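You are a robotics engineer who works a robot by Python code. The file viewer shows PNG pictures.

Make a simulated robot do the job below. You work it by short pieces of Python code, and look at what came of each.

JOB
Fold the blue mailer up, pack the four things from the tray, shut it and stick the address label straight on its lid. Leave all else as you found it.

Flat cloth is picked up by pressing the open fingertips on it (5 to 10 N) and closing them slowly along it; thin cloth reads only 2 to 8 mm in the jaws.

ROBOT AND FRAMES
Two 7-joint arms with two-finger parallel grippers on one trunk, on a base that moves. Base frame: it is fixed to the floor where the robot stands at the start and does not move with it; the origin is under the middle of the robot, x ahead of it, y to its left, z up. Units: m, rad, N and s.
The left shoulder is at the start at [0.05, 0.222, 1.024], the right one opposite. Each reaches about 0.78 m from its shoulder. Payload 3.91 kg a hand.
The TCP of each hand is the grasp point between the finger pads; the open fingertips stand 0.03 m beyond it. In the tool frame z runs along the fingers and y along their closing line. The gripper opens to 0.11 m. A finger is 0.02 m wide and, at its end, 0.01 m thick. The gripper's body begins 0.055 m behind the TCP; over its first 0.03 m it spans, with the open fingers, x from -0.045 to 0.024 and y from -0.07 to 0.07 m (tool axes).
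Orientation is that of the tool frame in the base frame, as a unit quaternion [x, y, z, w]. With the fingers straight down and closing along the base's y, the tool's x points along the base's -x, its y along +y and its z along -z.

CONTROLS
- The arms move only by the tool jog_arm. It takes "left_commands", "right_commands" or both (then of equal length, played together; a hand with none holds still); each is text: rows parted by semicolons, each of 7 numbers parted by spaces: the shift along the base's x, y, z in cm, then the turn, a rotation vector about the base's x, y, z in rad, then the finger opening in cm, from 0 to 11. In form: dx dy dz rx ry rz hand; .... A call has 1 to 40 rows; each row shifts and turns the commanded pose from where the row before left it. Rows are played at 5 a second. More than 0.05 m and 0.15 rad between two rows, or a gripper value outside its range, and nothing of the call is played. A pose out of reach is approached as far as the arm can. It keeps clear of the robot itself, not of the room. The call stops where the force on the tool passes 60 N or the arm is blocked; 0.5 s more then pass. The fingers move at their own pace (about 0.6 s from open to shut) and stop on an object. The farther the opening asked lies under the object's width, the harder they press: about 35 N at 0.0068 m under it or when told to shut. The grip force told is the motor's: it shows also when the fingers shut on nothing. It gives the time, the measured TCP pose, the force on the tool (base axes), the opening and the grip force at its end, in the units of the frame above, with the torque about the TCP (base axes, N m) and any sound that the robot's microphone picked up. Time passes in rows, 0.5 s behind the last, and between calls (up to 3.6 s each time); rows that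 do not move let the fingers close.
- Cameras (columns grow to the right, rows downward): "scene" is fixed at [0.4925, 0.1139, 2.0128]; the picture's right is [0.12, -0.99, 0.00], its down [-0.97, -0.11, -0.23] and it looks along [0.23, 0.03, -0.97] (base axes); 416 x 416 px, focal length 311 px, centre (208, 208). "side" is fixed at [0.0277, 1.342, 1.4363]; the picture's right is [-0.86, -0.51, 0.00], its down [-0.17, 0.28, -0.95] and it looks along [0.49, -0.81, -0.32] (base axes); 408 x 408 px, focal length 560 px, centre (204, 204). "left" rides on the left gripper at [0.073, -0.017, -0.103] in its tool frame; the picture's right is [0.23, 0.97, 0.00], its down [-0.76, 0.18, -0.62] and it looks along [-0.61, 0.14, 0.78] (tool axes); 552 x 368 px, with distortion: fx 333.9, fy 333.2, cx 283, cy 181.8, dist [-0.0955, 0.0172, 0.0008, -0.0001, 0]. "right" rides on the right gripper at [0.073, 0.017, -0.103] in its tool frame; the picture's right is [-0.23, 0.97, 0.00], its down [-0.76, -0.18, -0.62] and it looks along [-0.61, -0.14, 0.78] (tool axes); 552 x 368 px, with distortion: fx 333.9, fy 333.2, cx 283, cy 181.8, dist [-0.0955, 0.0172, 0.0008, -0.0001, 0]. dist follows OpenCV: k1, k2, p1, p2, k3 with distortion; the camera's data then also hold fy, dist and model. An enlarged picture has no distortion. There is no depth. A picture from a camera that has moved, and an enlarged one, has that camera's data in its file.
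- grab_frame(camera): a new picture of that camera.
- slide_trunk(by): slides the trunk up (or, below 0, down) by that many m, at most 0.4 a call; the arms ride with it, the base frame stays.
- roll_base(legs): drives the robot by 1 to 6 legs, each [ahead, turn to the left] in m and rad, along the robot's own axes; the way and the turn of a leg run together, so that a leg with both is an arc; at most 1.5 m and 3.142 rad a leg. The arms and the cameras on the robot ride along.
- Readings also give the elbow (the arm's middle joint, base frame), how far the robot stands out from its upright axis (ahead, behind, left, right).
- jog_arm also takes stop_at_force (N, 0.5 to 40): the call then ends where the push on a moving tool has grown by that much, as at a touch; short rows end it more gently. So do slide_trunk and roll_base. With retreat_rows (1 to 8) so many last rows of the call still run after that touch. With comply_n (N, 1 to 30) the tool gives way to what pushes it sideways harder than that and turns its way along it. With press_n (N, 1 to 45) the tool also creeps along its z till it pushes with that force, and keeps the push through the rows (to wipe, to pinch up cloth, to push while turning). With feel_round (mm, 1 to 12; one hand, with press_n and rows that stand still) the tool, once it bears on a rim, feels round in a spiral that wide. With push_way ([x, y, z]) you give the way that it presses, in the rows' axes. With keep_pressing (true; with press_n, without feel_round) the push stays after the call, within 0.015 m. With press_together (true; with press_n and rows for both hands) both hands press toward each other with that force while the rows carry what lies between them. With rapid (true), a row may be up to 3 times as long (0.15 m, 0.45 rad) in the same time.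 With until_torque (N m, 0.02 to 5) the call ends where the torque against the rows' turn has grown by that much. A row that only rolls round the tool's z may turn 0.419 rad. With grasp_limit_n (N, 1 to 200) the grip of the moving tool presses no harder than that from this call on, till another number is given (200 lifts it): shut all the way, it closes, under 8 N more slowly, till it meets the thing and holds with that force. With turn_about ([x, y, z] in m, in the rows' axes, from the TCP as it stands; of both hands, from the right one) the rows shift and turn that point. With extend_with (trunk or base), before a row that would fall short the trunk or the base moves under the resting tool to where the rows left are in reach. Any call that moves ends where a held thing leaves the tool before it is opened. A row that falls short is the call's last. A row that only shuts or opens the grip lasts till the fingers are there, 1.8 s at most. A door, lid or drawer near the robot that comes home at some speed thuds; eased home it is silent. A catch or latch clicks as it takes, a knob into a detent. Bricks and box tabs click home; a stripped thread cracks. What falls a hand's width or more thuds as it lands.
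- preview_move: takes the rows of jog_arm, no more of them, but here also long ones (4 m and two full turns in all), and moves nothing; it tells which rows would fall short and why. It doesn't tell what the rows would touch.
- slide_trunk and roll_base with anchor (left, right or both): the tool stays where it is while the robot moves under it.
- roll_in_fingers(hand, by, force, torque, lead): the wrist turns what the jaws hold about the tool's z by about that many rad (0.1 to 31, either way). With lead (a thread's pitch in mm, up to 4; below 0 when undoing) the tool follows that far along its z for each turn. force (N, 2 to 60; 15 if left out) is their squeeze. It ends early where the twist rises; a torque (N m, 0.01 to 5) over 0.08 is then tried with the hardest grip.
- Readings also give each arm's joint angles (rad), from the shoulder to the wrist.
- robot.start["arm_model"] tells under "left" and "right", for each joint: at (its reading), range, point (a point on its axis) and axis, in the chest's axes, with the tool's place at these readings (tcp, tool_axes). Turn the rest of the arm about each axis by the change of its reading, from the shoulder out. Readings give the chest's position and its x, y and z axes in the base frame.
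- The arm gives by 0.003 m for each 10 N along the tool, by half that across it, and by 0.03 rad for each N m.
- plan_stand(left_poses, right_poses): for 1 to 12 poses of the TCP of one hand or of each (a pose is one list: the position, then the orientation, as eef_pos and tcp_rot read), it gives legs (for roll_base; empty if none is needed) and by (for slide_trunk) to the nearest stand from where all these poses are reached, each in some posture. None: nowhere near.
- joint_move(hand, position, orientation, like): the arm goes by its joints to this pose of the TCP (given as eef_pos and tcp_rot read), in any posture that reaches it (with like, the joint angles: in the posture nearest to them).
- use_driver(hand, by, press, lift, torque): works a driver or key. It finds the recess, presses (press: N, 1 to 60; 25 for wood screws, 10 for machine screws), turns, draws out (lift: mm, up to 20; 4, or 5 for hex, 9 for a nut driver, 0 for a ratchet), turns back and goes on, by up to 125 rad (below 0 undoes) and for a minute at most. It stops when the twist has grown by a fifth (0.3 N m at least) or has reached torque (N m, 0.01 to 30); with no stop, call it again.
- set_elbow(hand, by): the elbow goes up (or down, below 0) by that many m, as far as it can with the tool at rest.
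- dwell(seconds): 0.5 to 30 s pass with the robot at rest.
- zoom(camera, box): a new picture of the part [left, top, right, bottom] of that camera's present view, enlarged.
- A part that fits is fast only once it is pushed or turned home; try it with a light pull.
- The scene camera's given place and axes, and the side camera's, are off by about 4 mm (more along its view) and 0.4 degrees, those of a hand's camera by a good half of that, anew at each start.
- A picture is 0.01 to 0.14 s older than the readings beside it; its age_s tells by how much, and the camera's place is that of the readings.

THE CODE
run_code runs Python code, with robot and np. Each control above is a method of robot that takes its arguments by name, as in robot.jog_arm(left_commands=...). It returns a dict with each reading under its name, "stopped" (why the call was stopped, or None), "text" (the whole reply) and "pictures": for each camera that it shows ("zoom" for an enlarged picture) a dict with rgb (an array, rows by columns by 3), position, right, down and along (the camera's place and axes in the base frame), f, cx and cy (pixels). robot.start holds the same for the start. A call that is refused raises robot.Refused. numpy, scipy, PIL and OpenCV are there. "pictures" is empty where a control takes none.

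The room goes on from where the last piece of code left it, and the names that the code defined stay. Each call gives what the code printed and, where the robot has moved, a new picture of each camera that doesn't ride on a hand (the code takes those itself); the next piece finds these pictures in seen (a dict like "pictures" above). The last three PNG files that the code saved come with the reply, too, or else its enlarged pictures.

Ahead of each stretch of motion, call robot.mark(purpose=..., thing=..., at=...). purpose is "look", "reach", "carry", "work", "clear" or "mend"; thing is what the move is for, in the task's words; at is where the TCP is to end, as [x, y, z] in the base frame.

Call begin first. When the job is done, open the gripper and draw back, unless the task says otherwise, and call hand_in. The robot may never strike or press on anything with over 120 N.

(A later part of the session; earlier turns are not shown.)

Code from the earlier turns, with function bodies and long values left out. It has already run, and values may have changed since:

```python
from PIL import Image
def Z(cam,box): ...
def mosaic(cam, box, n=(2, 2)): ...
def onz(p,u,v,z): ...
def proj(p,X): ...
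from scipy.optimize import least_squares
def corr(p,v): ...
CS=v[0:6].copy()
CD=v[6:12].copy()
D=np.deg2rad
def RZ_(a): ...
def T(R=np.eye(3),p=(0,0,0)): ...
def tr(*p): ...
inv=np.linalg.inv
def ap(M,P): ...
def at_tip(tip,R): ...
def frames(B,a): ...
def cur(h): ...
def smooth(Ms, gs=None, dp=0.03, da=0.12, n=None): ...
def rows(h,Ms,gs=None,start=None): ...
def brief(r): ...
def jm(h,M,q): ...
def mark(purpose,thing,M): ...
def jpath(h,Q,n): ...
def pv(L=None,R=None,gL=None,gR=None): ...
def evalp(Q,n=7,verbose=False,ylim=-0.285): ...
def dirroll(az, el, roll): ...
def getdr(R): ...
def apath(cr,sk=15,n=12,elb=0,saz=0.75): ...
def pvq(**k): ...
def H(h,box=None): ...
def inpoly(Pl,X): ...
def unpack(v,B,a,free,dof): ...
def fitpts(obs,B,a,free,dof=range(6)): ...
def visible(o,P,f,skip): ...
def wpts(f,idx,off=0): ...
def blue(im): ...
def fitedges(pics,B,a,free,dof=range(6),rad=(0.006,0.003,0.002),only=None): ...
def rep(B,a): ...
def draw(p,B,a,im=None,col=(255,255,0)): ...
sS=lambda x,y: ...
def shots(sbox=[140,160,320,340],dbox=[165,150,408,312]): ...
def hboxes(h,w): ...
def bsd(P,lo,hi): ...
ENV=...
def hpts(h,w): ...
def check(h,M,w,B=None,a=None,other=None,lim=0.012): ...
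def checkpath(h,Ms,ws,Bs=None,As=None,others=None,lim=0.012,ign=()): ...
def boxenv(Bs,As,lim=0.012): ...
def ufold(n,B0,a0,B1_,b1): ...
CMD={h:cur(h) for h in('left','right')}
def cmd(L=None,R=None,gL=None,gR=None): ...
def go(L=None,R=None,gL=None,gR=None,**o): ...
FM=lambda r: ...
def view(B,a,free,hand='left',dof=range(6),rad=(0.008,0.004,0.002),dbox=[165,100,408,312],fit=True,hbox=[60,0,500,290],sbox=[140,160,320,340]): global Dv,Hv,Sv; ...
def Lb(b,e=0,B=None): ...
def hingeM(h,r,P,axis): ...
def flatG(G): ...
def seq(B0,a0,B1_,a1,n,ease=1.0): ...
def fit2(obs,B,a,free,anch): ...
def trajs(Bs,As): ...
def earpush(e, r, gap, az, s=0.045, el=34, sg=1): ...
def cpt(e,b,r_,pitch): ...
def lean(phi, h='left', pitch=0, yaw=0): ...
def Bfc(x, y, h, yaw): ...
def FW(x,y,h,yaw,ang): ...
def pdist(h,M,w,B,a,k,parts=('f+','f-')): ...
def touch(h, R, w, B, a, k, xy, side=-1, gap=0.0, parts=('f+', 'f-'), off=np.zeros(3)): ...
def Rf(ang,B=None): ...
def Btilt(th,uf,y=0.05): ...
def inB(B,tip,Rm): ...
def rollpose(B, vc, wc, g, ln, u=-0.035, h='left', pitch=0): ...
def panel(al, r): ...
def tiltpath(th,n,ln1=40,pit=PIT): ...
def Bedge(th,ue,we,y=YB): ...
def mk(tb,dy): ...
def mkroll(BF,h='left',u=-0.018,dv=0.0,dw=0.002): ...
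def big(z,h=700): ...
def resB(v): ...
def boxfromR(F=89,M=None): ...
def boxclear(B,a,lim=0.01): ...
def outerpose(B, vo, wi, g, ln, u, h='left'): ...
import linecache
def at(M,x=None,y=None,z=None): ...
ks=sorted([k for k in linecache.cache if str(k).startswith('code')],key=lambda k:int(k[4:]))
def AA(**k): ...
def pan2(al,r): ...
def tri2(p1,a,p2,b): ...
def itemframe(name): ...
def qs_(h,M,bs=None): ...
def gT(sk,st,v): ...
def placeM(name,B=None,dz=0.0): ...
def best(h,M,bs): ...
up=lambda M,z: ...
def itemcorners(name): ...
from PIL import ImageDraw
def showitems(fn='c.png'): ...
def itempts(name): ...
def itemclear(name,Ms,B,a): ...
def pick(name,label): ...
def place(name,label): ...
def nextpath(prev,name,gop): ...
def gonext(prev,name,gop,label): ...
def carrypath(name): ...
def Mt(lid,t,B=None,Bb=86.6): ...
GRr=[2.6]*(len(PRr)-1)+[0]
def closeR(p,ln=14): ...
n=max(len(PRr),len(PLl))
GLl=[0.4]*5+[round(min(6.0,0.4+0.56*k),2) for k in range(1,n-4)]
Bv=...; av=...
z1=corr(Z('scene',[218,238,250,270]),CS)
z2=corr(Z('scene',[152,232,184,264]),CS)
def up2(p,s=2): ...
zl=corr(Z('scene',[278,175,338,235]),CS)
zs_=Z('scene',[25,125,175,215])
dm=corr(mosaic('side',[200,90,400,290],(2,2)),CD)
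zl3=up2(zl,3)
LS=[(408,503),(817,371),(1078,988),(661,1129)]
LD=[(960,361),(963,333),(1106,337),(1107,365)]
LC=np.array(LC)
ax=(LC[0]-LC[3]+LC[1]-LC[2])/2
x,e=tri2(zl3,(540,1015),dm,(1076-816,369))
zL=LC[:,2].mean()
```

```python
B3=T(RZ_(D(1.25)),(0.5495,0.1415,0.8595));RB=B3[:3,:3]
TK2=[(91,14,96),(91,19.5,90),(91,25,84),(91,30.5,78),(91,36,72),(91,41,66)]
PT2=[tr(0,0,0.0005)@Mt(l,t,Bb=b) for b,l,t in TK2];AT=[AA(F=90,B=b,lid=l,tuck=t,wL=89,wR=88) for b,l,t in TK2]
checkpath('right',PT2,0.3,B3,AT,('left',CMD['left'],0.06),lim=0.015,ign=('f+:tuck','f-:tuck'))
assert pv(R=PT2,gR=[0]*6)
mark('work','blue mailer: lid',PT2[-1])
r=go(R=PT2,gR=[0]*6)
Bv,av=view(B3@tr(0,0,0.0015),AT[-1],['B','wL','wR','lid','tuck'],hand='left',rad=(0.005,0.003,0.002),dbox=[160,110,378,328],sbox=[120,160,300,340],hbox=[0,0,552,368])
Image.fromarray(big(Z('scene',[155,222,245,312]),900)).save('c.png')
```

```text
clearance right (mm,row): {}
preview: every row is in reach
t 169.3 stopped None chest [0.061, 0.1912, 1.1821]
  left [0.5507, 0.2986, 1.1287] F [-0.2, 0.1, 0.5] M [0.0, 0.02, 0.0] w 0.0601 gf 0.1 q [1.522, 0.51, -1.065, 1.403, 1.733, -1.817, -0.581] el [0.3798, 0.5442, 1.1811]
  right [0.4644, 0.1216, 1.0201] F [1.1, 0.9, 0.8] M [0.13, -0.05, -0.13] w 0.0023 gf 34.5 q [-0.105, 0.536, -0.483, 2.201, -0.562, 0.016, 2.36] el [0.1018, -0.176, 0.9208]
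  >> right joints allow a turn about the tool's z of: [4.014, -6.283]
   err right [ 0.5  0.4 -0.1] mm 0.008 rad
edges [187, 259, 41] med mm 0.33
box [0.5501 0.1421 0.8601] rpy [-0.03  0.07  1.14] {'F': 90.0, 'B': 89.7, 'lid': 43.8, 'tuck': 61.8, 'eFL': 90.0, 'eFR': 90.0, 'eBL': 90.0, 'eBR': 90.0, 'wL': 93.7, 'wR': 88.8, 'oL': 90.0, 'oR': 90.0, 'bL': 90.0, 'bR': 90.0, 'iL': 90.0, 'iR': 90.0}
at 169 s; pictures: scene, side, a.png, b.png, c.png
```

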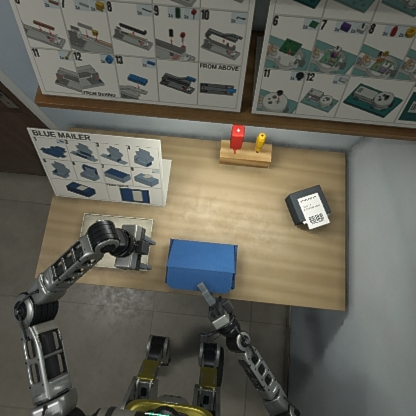

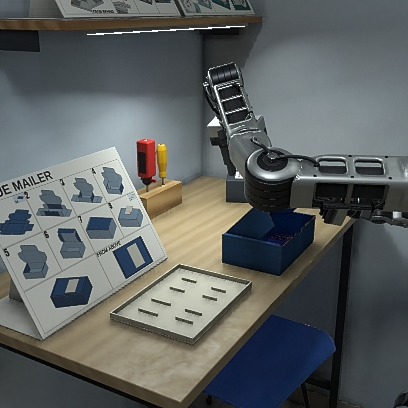

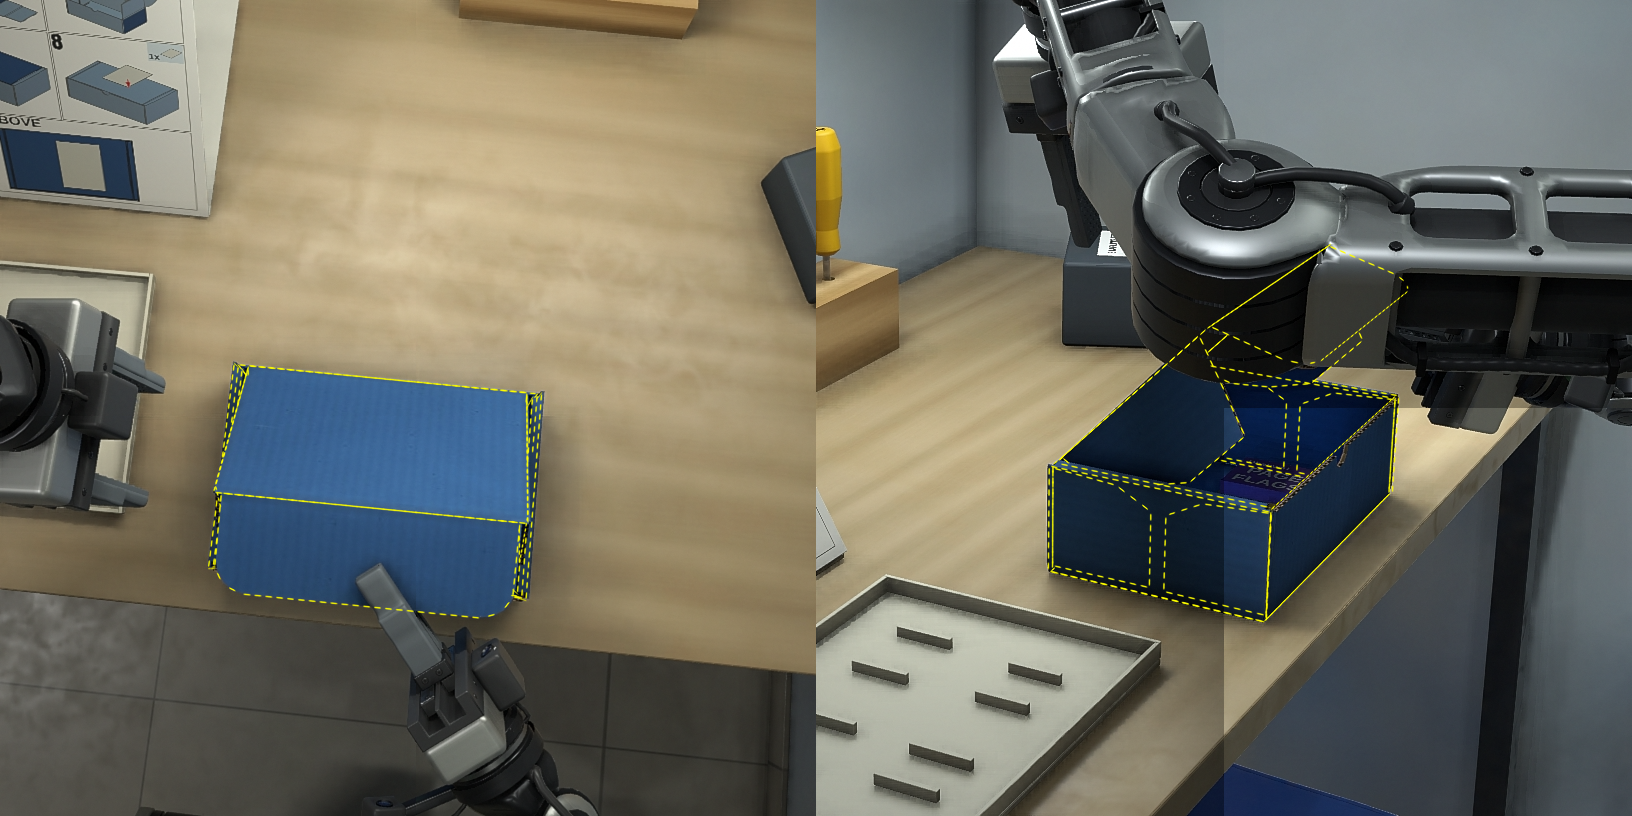

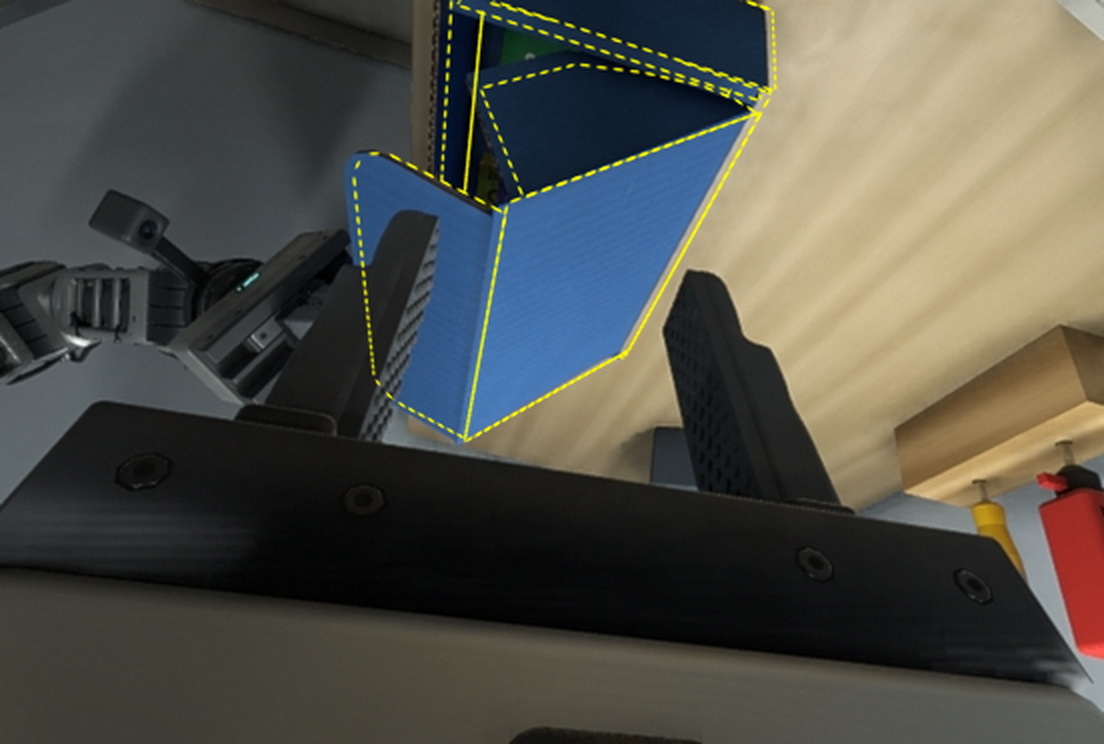

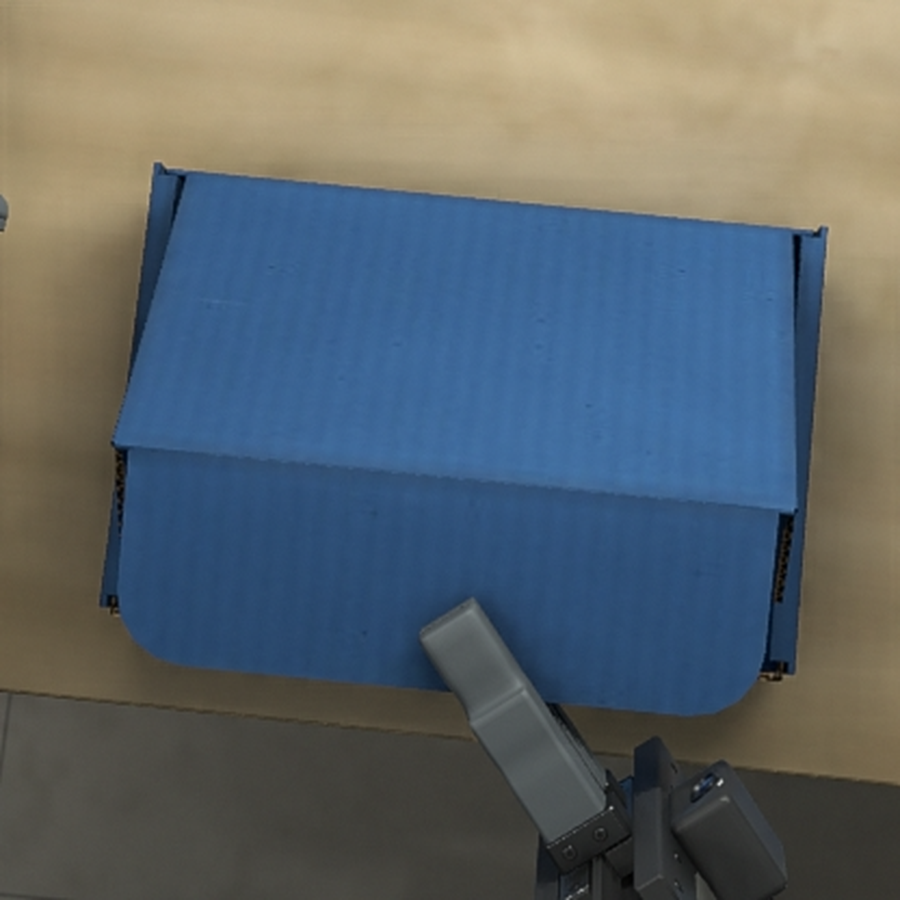

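```python
B3=T(RZ_(D(1.2)),(0.5498,0.1418,0.8595));RB=B3[:3,:3]
PPf={}
for k in('lid','tuck'):
    xs=np.arange(0,{'lid':0.1441,'tuck':0.0661}[k],0.0005);PPf[k]=np.array([[x,y,0] for x in xs for y in np.arange(0.03,0.0851,0.001)])
def fd(M,g,a,k,part):
    f=frames(B3,a)[k];P=ap(inv(M)@f,PPf[k]);d=np.min([bsd(P,lo,hi) for n,lo,hi in hboxes('left',g) if n==part],0);i=d.argmin();return d[i]-0.0015,PPf[k][i,0]
Rtest=closeR(0,10);REAR='f+' if (RB.T@Rtest)[0,1]>0 else 'f-';FRONT='f-' if REAR=='f+' else 'f+';print(REAR)
def Acl(ph,t,Bb=90.5):return AA(F=90,B=Bb,lid=180-Bb-ph,tuck=t,wL=90,wR=89)
VC=0.058
def cornerpose(ph,t,p,g,ln=10,gap=0.0):
    a=Acl(ph,t);Rm=closeR(p,ln);C=ap(inv(B3)@frames(B3,a)['tuck'],(0,0,0))
    def M_(x):return at_tip(ap(B3,(x[0],VC,x[1])),Rm)
    s=least_squares(lambda x:np.array([fd(M_(x),g,a,'lid',REAR)[0]-gap,fd(M_(x),g,a,'tuck',FRONT)[0]-gap])*1000,[C[0]+0.01,C[2]+0.004],diff_step=None,x_scale=0.01,method='trf',jac='3-point')
    M=M_(s.x);return M,a,(round(fd(M,g,a,'lid',REAR)[1],3),round(fd(M,g,a,'tuck',FRONT)[1],3),s.fun.round(2).tolist())
SC=[(47,63,0),(44.5,71,4),(42,79,8),(39.5,87,12),(37,95,15),(34,102,17),(31,108,19),(28,112,20),(24.5,110,19),(21,107,17),(18,104,15)]
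CP=[]
for ph,t,p in SC:
    M,a,info=cornerpose(ph,t,p,0.054);CP.append((M,a))
    print(ph,t,p,M[:3,3],info,'tip',ap(inv(B3)@frames(B3,a)['tuck'],(0.066,0,0))[[0,2]],check('left',M,0.054,B3,a,None,0.008),best('left',M,(0.061,0.191,1.18)))
print(check('left',CP[0][0],0.054,None,None,('right',CMD['right'],0.003),0.03))
```

```text
f+
47 63 0 [0.5085 0.2042 1.0591] (np.float64(0.128), np.float64(0.044), [0.0, 0.0]) tip [-0.0883  0.1606] {'f+:lid': 1, 'f-:tuck': 1} 3:0.68(q4 1.6,psi 120)
44.5 71 4 [0.5059 0.2041 1.0497] (np.float64(0.123), np.float64(0.042), [-0.0, 0.0]) tip [-0.0884  0.145 ] {'f+:lid': 1, 'f-:tuck': 1} 3:0.68(q4 1.7,psi 120)
42 79 8 [0.5036 0.2041 1.0407] (np.float64(0.119), np.float64(0.041), [0.0, 0.0]) tip [-0.0864  0.1301] {'f+:lid': 1, 'f-:tuck': 0} 3:0.67(q4 1.7,psi 120)
39.5 87 12 [0.5019 0.204  1.0317] (np.float64(0.114), np.float64(0.041), [-0.0, -0.0]) tip [-0.0823  0.1164] {'f+:lid': 0, 'f-:tuck': 0} 6:0.69(q4 1.8,psi 105)
37 95 15 [0.5018 0.204  1.0228] (np.float64(0.108), np.float64(0.041), [-0.0, -0.0]) tip [-0.0766  0.1042] {'f+:lid': 1, 'f-:tuck': 0} 4:0.67(q4 1.8,psi 105)
34 102 17 [0.5024 0.204  1.0138] (np.float64(0.103), np.float64(0.041), [0.0, 0.0]) tip [-0.0707  0.0928] {'f+:lid': 1, 'f-:tuck': 0} 4:0.64(q4 1.9,psi 105)
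31 108 19 [0.503  0.204  1.0055] (np.float64(0.098), np.float64(0.042), [-0.0, -0.0]) tip [-0.0649  0.0834] {'f+:lid': 1, 'f-:tuck': 1} 4:0.62(q4 1.9,psi 105)
28 112 20 [0.5036 0.2041 0.9985] (np.float64(0.094), np.float64(0.041), [-0.0, -0.0]) tip [-0.0607  0.0755] {'f+:lid': 0, 'f-:tuck': 0} 4:0.61(q4 1.9,psi 105)
24.5 110 19 [0.5017 0.204  0.9939] (np.float64(0.094), np.float64(0.038), [-0.0, -0.0]) tip [-0.0629  0.0674] {'f+:lid': 1, 'f-:tuck': 1} 4:0.62(q4 1.9,psi 105)
21 107 17 [0.5003 0.204  0.9898] (np.float64(0.094), np.float64(0.033), [-0.0, 0.0]) tip [-0.0657  0.0593] {'f+:lid': 1, 'f-:tuck': 1} 4:0.64(q4 1.9,psi 105)
18 104 15 [0.4994 0.204  0.9865] (np.float64(0.094), np.float64(0.028), [-0.0, 0.0]) tip [-0.0682  0.0522] {'f+:lid': 1, 'f-:tuck': 1} 4:0.66(q4 1.9,psi 105)
{'f-:other f+': 41, 'f-:other f-': 41}
at 169 s; pictures: none, as the robot has not moved
```

```python
VC=0.046
def contacts(ph,t,s=0.111,r_=0.047,gap=0.0,Bb=90.5):
    f=frames(np.eye(4),Acl(ph,t,Bb));return ap(f['lid'],(s,VC,-0.0015-gap)),ap(f['tuck'],(r_,VC,-0.0015-gap))
def cp(ph,t,gap=0.0,Bb=90.5):
    a_,b_=contacts(ph,t,gap=gap,Bb=Bb);d=a_-b_;g=np.linalg.norm(d);p=np.degrees(np.arctan2(d[2],d[0]))
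    return at_tip(ap(B3,(a_+b_)/2),closeR(p,0)),g,p
def cp2(ph,p,g):
    a_,_=contacts(ph,90,Bb=89.5);return at_tip(ap(B3,a_-g/2*np.array([np.cos(D(p)),0,np.sin(D(p))])),closeR(p,0))
M0c,g0,p0=cp(46.8,62.5,gap=0.001,Bb=90);print(g0,p0)
SC=[(46,72),(45,81),(43.5,90),(41.5,98),(39,106),(36,113),(32.5,113)]
C1=[cp(*k) for k in SC];C2=[cp(*k) for k in((29,112),(26,111),(24,110.5))]
for k,(M,g,p) in zip(SC+[(29,112),(26,111),(24,110.5)],C1+C2):print(k,M[:3,3],round(g,4),round(p,1),check('left',M,g,B3,Acl(*k),None,0.008),best('left',M,(0.061,0.191,1.18)))
gE_=C1[-1][1]
SE=[(21,32),(17.5,24),(13.5,16.5),(9.5,10),(5.5,4.5),(2,0.5),(-0.5,-2),(-2,-2)]
C3=[cp2(ph,p,gE_) for ph,p in SE]
for (ph,p),M in zip(SE,C3):print(ph,p,M[:3,3],check('left',M,gE_,B3,Acl(ph,90+ph/2)|{'F':85},None,0.008))
PA=smooth([CMD['left'],T(smooth([CMD['left'],M0c],n=3)[1][:3,:3],M0c[:3,3]+(0.008,0.035,0.04)),up(M0c,0.012),M0c],dp=0.03,da=0.12);GA=[round(g0*100,2)]*len(PA)
checkpath('left',PA,GA,B3,Acl(46.8,62.5,90),('right',CMD['right'],0.003),lim=0.015)
print(len(PA),pv(L=PA,gL=GA))
# label grasp
LZ=LC[:,2].mean();LY=24.7;LN=(LC[2]+LC[3])/2;LN[2]=LZ;ld=np.array([np.cos(D(LY)),np.sin(D(LY)),0]);AZ=13
Mlab=at_tip(LN+0.015*ld,dirroll(AZ,0,270));Mlp=Mlab@tr(0,0,-0.04);print(Mlab[:3,3],ap(Mlp,(0,0,-0.19)))
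ENV['disp']=(T(RZ_(D(LY)),(LN[0],LN[1],0.858)),(0.033,-0.062,0),(0.145,0.062,LZ-0.858))
R0=CMD['right'];Rb=R0@tr(0,0,-0.04)
K=[R0,tr(0.005,-0.012,0)@Rb,T(dirroll(30,5,270),(0.46,0.0,1.0)),T(dirroll(20,0,270),(0.54,-0.15,0.97)),T(dirroll(14,0,270),(0.62,-0.255,0.943)),Mlp]
PRl=smooth(K,dp=0.036,da=0.14);print(len(PRl),R0[:3,0],K[2][:3,0])
checkpath('right',PRl,2.2,B3,Acl(46.8,55,90),('left',M0c,g0),lim=0.02)
print(pv(R=[R0]+PRl,gR=[2.2]*(len(PRl)+1)))
```

```text
0.07135738696071295 -9.708262854810652
(46, 72) [0.5143 0.1871 1.0456] 0.067 -2.9 {'f+:lid': 0, 'f-:tuck': 1} 2:0.56(q4 1.4,psi 120)
(45, 81) [0.5112 0.187  1.0404] 0.0634 3.7 {'f+:lid': 0, 'f-:tuck': 1} 2:0.60(q4 1.5,psi 120)
(43.5, 90) [0.5078 0.1869 1.0342] 0.0595 11.1 {'f+:lid': 0, 'f-:tuck': 1} 2:0.62(q4 1.6,psi 120)
(41.5, 98) [0.5041 0.1869 1.0273] 0.0558 18.4 {'f+:lid': 0, 'f-:tuck': 1} 2:0.63(q4 1.8,psi 120)
(39, 106) [0.5003 0.1868 1.0193] 0.0518 26.5 {'f+:lid': 0, 'f-:tuck': 1} 2:0.64(q4 1.9,psi 120)
(36, 113) [0.4965 0.1867 1.0105] 0.0481 34.5 {'f+:lid': 0, 'f-:tuck': 1} 4:0.56(q4 2.0,psi 120)
(32.5, 113) [0.492  0.1866 1.0027] 0.0481 38.0 {'f+:lid': 0, 'f-:tuck': 1} 4:0.51(q4 2.0,psi 120)
(29, 112) [0.4878 0.1865 0.9949] 0.0486 40.8 {'f+:lid': 0, 'f-:tuck': 1} 4:0.49(q4 2.0,psi 120)
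(26, 111) [0.4847 0.1864 0.9881] 0.0492 43.1 {'f+:lid': 0, 'f-:tuck': 1} 4:0.47(q4 2.0,psi 120)
(24, 110.5) [0.4827 0.1864 0.9835] 0.0494 44.7 {'f-:F': 5, 'f+:lid': 0, 'f-:tuck': 1} 4:0.46(q4 2.1,psi 120)
21 32 [0.4841 0.1864 0.9869] {'f+:lid': 0, 'f-:tuck': 1}
17.5 24 [0.4839 0.1864 0.9854] {'f+:lid': 0, 'f-:tuck': 5}
13.5 16.5 [0.4843 0.1864 0.9823] {'f+:lid': 0}
9.5 10 [0.4854 0.1865 0.9782] {'f+:lid': 0}
5.5 4.5 [0.4868 0.1865 0.9731] {'f-:F': 8, 'f+:lid': 0}
2 0.5 [0.4883 0.1865 0.9682] {'f-:F': 5, 'f+:lid': 0}
-0.5 -2 [0.4895 0.1865 0.9643] {'f-:F': 3, 'f+:lid': 0}
-2 -2 [0.4895 0.1865 0.9614] {'f-:F': 2, 'f+:lid': -1}
 clearance left (mm,row): {'f+:lid': (1, 5), 'f-:tuck': (2, 5), 'f-:other f+': (28, 5), 'f-:other f-': (29, 5)}
preview: every row is in reach
5 True
[ 0.7125 -0.2545  0.933 ] [ 0.4884 -0.3062  0.933 ]
14 [-0.6026  0.775  -0.1902] [-0.5    0.866  0.   ]
 clearance right (mm,row): {'f+:tuck': (-5, 2), 'f-:tuck': (18, 1), 'palm:table': (19, 14)}
preview: every row is in reach
True
at 169 s; pictures: scene, side
```

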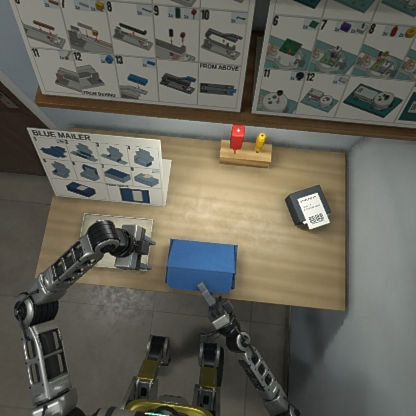

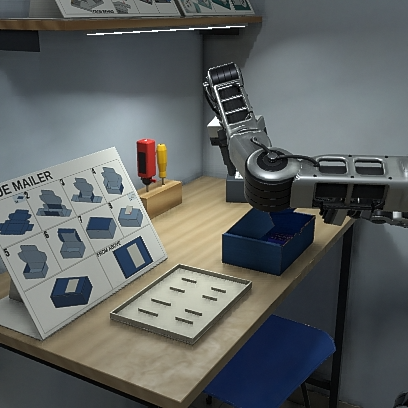

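```python
K=[R0,tr(0.004,-0.012,-0.006)@(R0@tr(0,0,-0.044)),T(dirroll(31,5,270),(0.445,0.015,0.988)),T(dirroll(20,0,270),(0.535,-0.15,0.965)),T(dirroll(14,0,270),(0.62,-0.255,0.943)),Mlp]
PRl=smooth(K,dp=0.036,da=0.14)
w=checkpath('right',PRl,2.2,B3,Acl(46.8,62,90),('left',M0c,g0),lim=0.02)
assert all(v[0]>=1 for v in w.values())
nA=len(PA);Rrows=[R0]*(nA+1)+[R0]+PRl;GRr=[0]*(nA+1)+[2.2]*(1+len(PRl));n=len(Rrows)
gC=[round(c[1]*100,2) for c in C1];gC[-1]=gC[-2]
Lrows=PA+[M0c]*(n-nA-len(C1))+[c[0] for c in C1];GLl=[GA[0]]*(n-len(C1))+gC
print(n,GLl)
assert pv(L=Lrows,R=Rrows,gL=GLl,gR=GRr)
mark('work','blue mailer: tuck flap and lid',Lrows[-1])
r=go(L=Lrows,R=Rrows,gL=GLl,gR=GRr)
Bv,av=view(B3@tr(0,0,0.0015),Acl(32.5,113),['B','lid','tuck'],hand='left',rad=(0.006,0.003,0.002),dbox=[160,110,378,328],sbox=[120,160,300,340],hbox=[0,0,552,368])
print('tip',ap(inv(Bv)@frames(Bv,av)['tuck'],(0.066,0,0)))
Image.fromarray(big(Z('side',[230,180,330,280]),900)).save('c.png')
```

```text
clearance right (mm,row): {'f+:tuck': (0, 2), 'f-:tuck': (14, 1), 'palm:table': (19, 15)}
Traceback (most recent call last):
  File "code125", line 4, in <module>
    assert all(v[0]>=1 for v in w.values())
           ~~~^^^^^^^^^^^^^^^^^^^^^^^^^^^^^
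AssertionError
at 169 s; pictures: none, as the robot has not moved
```

```python
Rb=R0@tr(0,0,-0.047)
K=[Rb,T(dirroll(33,7,270),(0.428,0.035,0.992)),T(dirroll(28,3,270),(0.455,-0.03,0.98)),T(dirroll(20,0,270),(0.535,-0.15,0.962)),T(dirroll(14,0,270),(0.62,-0.255,0.943)),Mlp]
PRl=[R0@tr(0,0,-0.022),Rb]+smooth(K,dp=0.036,da=0.14)
dense=[]
for a_,b_ in zip([R0]+PRl[:5],PRl[:6]):dense+=smooth([a_,b_],n=3)
w=checkpath('right',dense+PRl[6:],2.2,B3,Acl(46.8,62,90),('left',M0c,g0),lim=0.02)
assert all(v[0]>=3 for v in w.values())
nA=len(PA);Rrows=[R0]*(nA+1)+[R0]+PRl;GRr=[0]*(nA+1)+[2.2]*(1+len(PRl));n=len(Rrows)
gC=[round(c[1]*100,2) for c in C1];gC[-1]=gC[-2]
Lrows=PA+[M0c]*(n-nA-len(C1))+[c[0] for c in C1];GLl=[GA[0]]*(n-len(C1))+gC
print(n,GLl)
assert pv(L=Lrows,R=Rrows,gL=GLl,gR=GRr)
mark('work','blue mailer: tuck flap and lid',Lrows[-1])
r=go(L=Lrows,R=Rrows,gL=GLl,gR=GRr)
Bv,av=view(B3@tr(0,0,0.0015),Acl(32.5,113),['B','lid','tuck'],hand='left',rad=(0.006,0.003,0.002),dbox=[160,110,378,328],sbox=[120,160,300,340],hbox=[0,0,552,368])
print('tip',ap(inv(Bv)@frames(Bv,av)['tuck'],(0.066,0,0)))
Image.fromarray(big(Z('side',[230,180,330,280]),900)).save('c.png')
```

```text
clearance right (mm,row): {'f+:tuck': (6, 8), 'f-:tuck': (9, 1), 'f+:other f-': (37, 1), 'palm:table': (19, 28)}
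23 [np.float64(7.14), np.float64(7.14), np.float64(7.14), np.float64(7.14), np.float64(7.14), np.float64(7.14), np.float64(7.14), np.float64(7.14), np.float64(7.14), np.float64(7.14), np.float64(7.14), np.float64(7.14), np.float64(7.14), np.float64(7.14), np.float64(7.14), np.float64(7.14), np.float64(6.7), np.float64(6.34), np.float64(5.95), np.float64(5.58), np.float64(5.18), np.float64(4.81), np.float64(4.81)]
preview: every row is in reach
t 175.0 stopped None chest [0.0612, 0.1911, 1.1799]
  left [0.4917, 0.1876, 1.0024] F [-1.0, 0.5, 2.4] M [0.02, 0.08, -0.01] w 0.0483 gf 0.1 q [1.632, 0.248, -1.717, 1.991, 0.934, -1.574, 0.232] el [0.4086, 0.4656, 1.1945]
  right [0.6732, -0.2618, 0.9317] F [-0.1, 0.0, -0.5] M [0.02, 0.05, -0.02] w 0.022 gf 0.0 q [0.426, 0.819, -0.361, 1.038, -0.248, 0.429, 2.679] el [0.2147, -0.2423, 0.9962]
  >> left joints allow a turn about the tool's z of: [3.665, -3.316]
  >> right joints allow a turn about the tool's z of: [0.873, -6.109]
   err left [-0.3  1.  -0.3] mm 0.011 rad
   err right [-0.4  1.7 -1.3] mm 0.002 rad
edges [115, 79, 16] med mm 0.43
box [0.5464 0.1389 0.8614] rpy [-1.19  0.65 -0.74] {'F': 90.0, 'B': 89.6, 'lid': 57.3, 'tuck': 112.2, 'eFL': 90.0, 'eFR': 90.0, 'eBL': 90.0, 'eBR': 90.0, 'wL': 90.0, 'wR': 89.0, 'oL': 90.0, 'oR': 90.0, 'bL': 90.0, 'bR': 90.0, 'iL': 90.0, 'iR': 90.0}
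tip [-0.0586 -0.      0.0874]
at 175 s; pictures: scene, side, a.png, b.png, c.png
```

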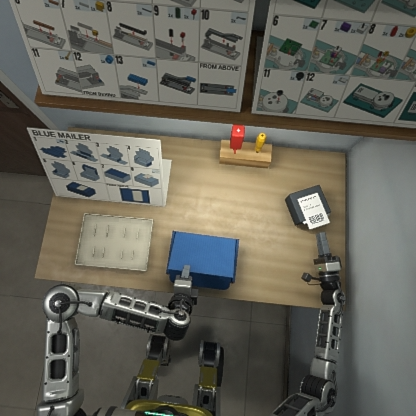

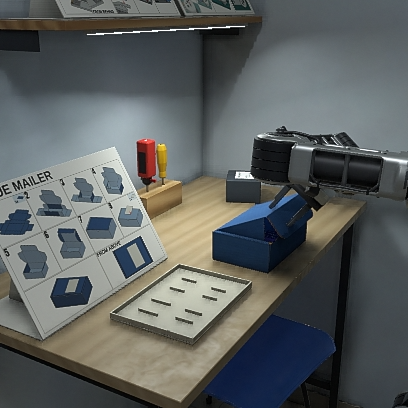

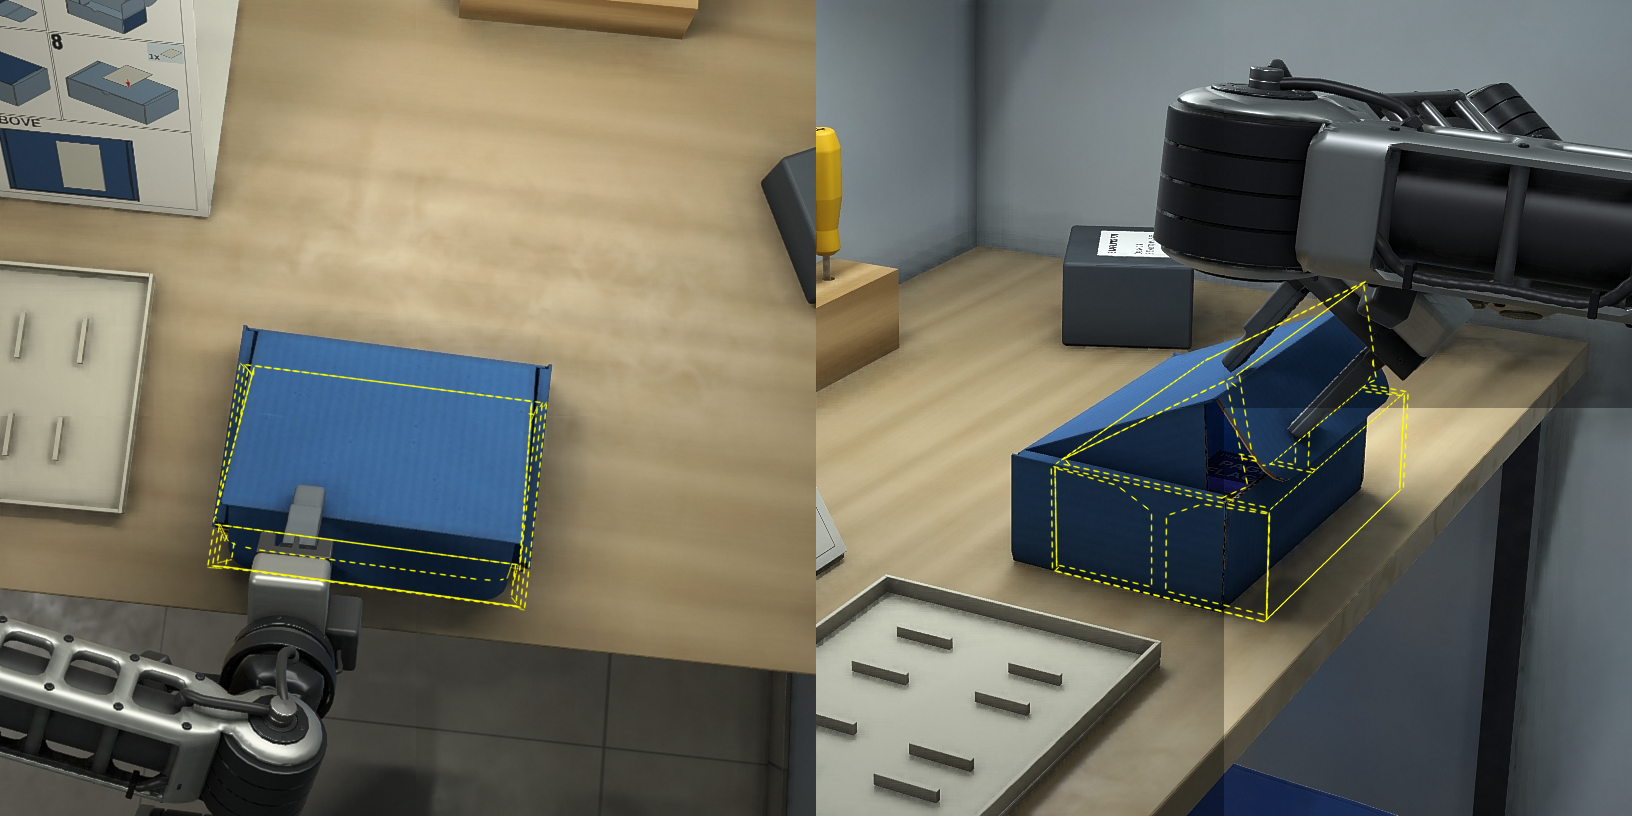

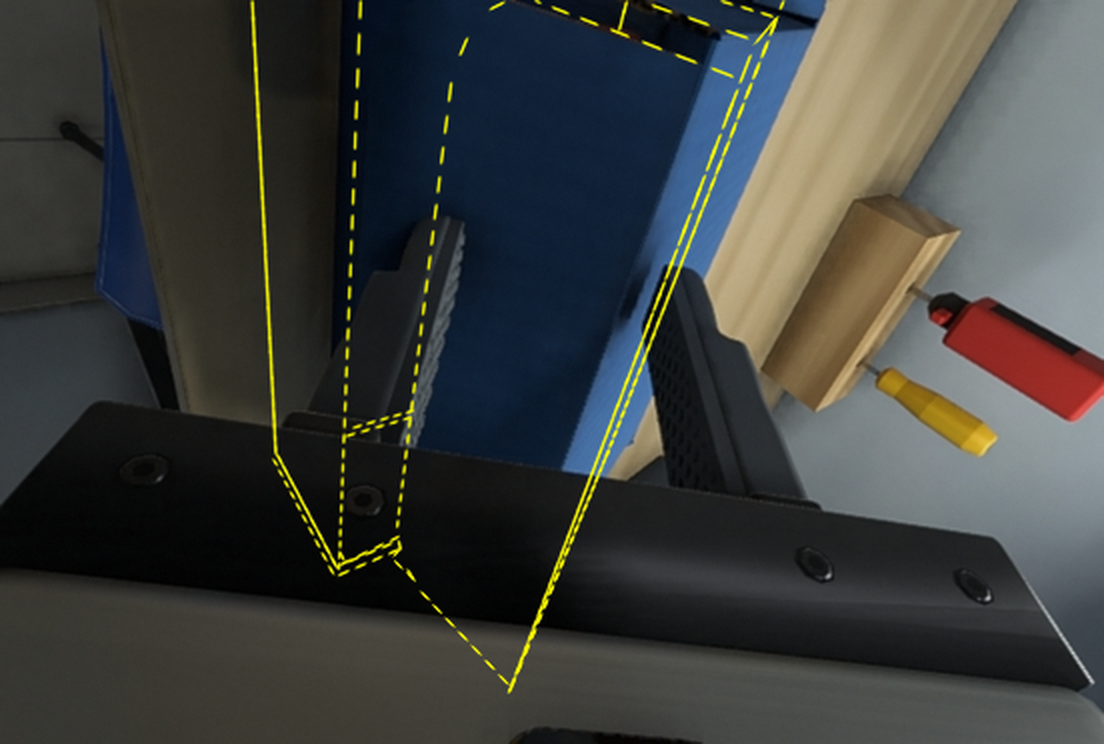

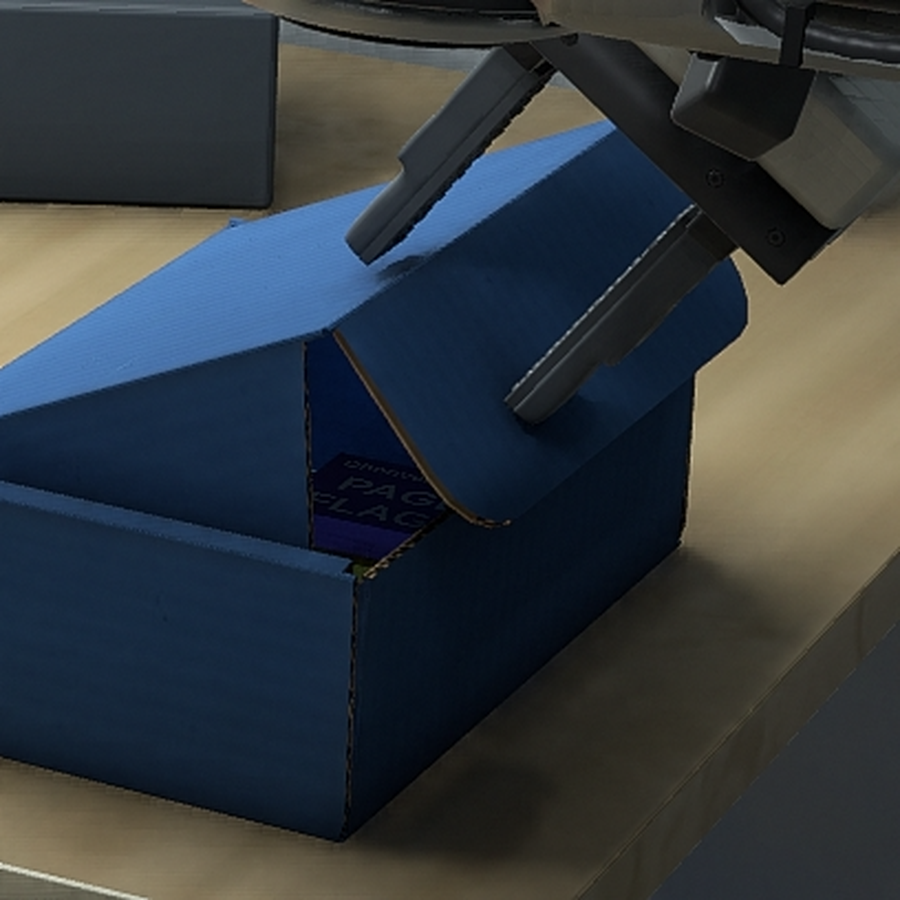

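```python
Bg=T(RZ_(D(-0.5)),(0.579,0.138,0.861))
Bv,av=view(Bg,Acl(31,82),['B','lid','tuck'],hand='left',dof=[0,1,5],rad=(0.008,0.004,0.002),dbox=[160,110,378,328],sbox=[120,160,300,340],hbox=[0,0,552,368])
print('tip',ap(inv(Bv)@frames(Bv,av)['tuck'],(0.066,0,0)))
B4=Bv@tr(0,0,-0.0015);ML=cur('left')
for nm,sg_ in(('front',-1),('rear',1)):
    X=ap(ML,(0,sg_*0.0483/2,0.03));print(nm,ap(inv(B4),X),ap(inv(frames(B4,av)['tuck' if sg_<0 else 'lid']),X))
pR=H('right',[100,0,400,200]);pR0=H('right')
im=Image.fromarray(pR['rgb']).resize((pR['rgb'].shape[1]*2,pR['rgb'].shape[0]*2),Image.LANCZOS);d=ImageDraw.Draw(im);uv=(proj(pR,LC)+0.5)*2;d.line([tuple(x) for x in uv]+[tuple(uv[0])],fill=(255,0,0));im.save('c.png')
```

```text
edges [114, 281, 92] med mm 0.44
box [0.5736 0.1424 0.861 ] rpy [ 0.    0.   -0.86] {'F': 90.0, 'B': 89.0, 'lid': 61.0, 'tuck': 85.5, 'eFL': 90.0, 'eFR': 90.0, 'eBL': 90.0, 'eBR': 90.0, 'wL': 90.0, 'wR': 89.0, 'oL': 90.0, 'oR': 90.0, 'bL': 90.0, 'bR': 90.0, 'iL': 90.0, 'iR': 90.0}
tip [-0.0868  0.      0.0913]
front [-0.0835  0.0441  0.1044] [ 0.0533  0.0441 -0.0047]
rear [-0.0452  0.0454  0.1338] [0.1345 0.0454 0.0082]
at 175 s; pictures: a.png, b.png, c.png
```

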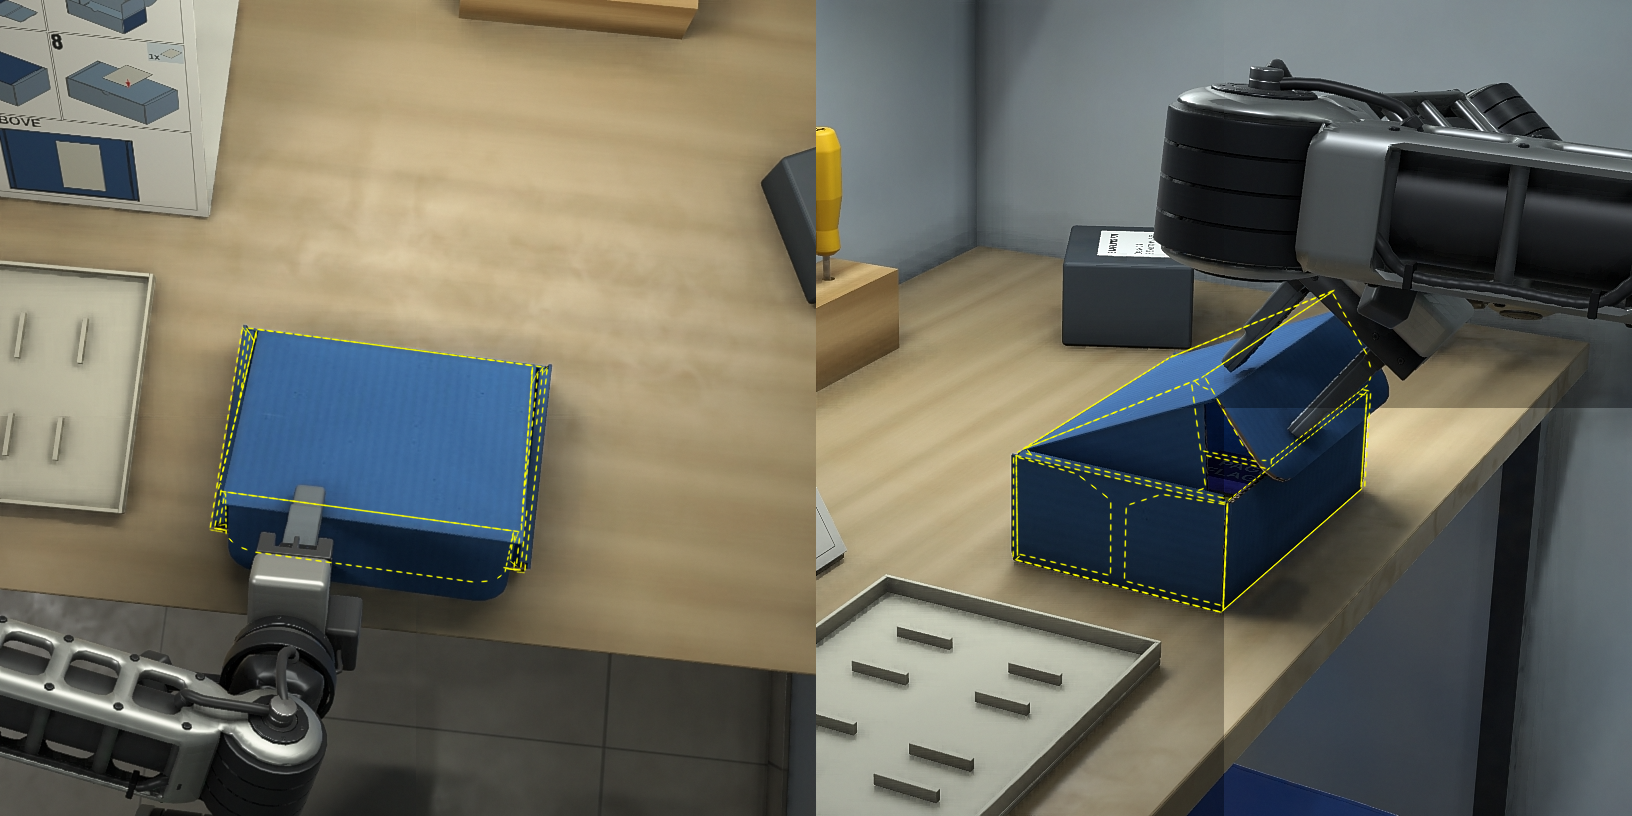

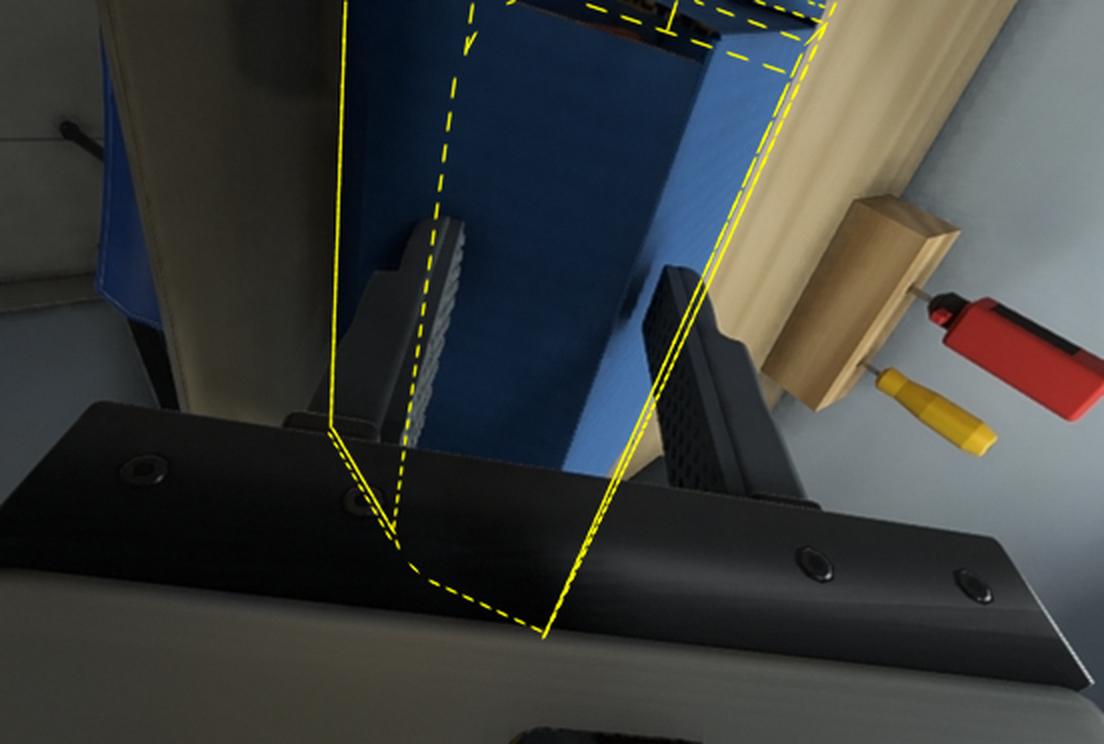

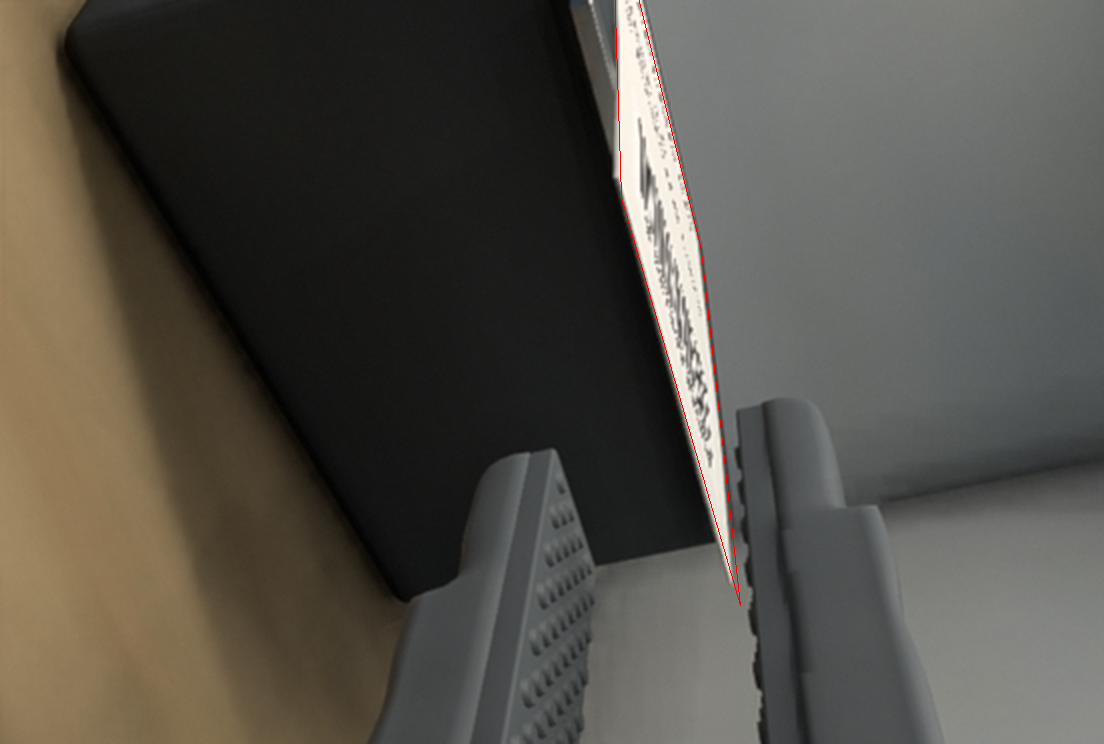

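```python
import inspect
B4b,a4b=view(B4,Acl(23.5,74),['lid','tuck','B'],hand='left',dof=(0,1,5),rad=(0.004,0.002),dbox=[160,110,378,328],sbox=[120,160,300,340],hbox=[0,0,552,368])
print(B4b.round(4),a4b)
print(B3.round(4))
print(cur('left').round(4),cur('right').round(4))
```

```text
edges [175, 282, 79] med mm 0.38
box [0.5751 0.1401 0.8595] rpy [ 0.    0.   -0.68] {'F': 90.0, 'B': 89.7, 'lid': 66.3, 'tuck': 71.8, 'eFL': 90.0, 'eFR': 90.0, 'eBL': 90.0, 'eBR': 90.0, 'wL': 90.0, 'wR': 89.0, 'oL': 90.0, 'oR': 90.0, 'bL': 90.0, 'bR': 90.0, 'iL': 90.0, 'iR': 90.0}
[[ 0.9999  0.0119  0.      0.5751]
 [-0.0119  0.9999  0.      0.1401]
 [ 0.      0.      1.      0.8595]
 [ 0.      0.      0.      1.    ]] {'F': 90, 'B': np.float64(89.69494067802302), 'lid': np.float64(66.34094509591576), 'tuck': np.float64(71.77096536586058), 'eFL': 90, 'eFR': 90, 'eBL': 90, 'eBR': 90, 'wL': 90, 'wR': 89, 'oL': 90, 'oR': 90, 'bL': 90, 'bR': 90, 'iL': 90, 'iR': 90}
[[ 0.9998 -0.0209  0.      0.5498]
 [ 0.0209  0.9998  0.      0.1418]
 [ 0.      0.      1.      0.8595]
 [ 0.      0.      0.      1.    ]]
[[-0.021   0.7936  0.608   0.4917]
 [ 0.9998  0.0138  0.0166  0.1876]
 [ 0.0048  0.6082 -0.7937  1.0024]
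 [ 0.      0.      0.      1.    ]] [[-0.2236  0.0011  0.9747  0.6732]
 [ 0.9747 -0.0009  0.2236 -0.2618]
 [ 0.0011  1.     -0.0009  0.9317]
 [ 0.      0.      0.      1.    ]]
at 175 s; pictures: a.png, b.png
```

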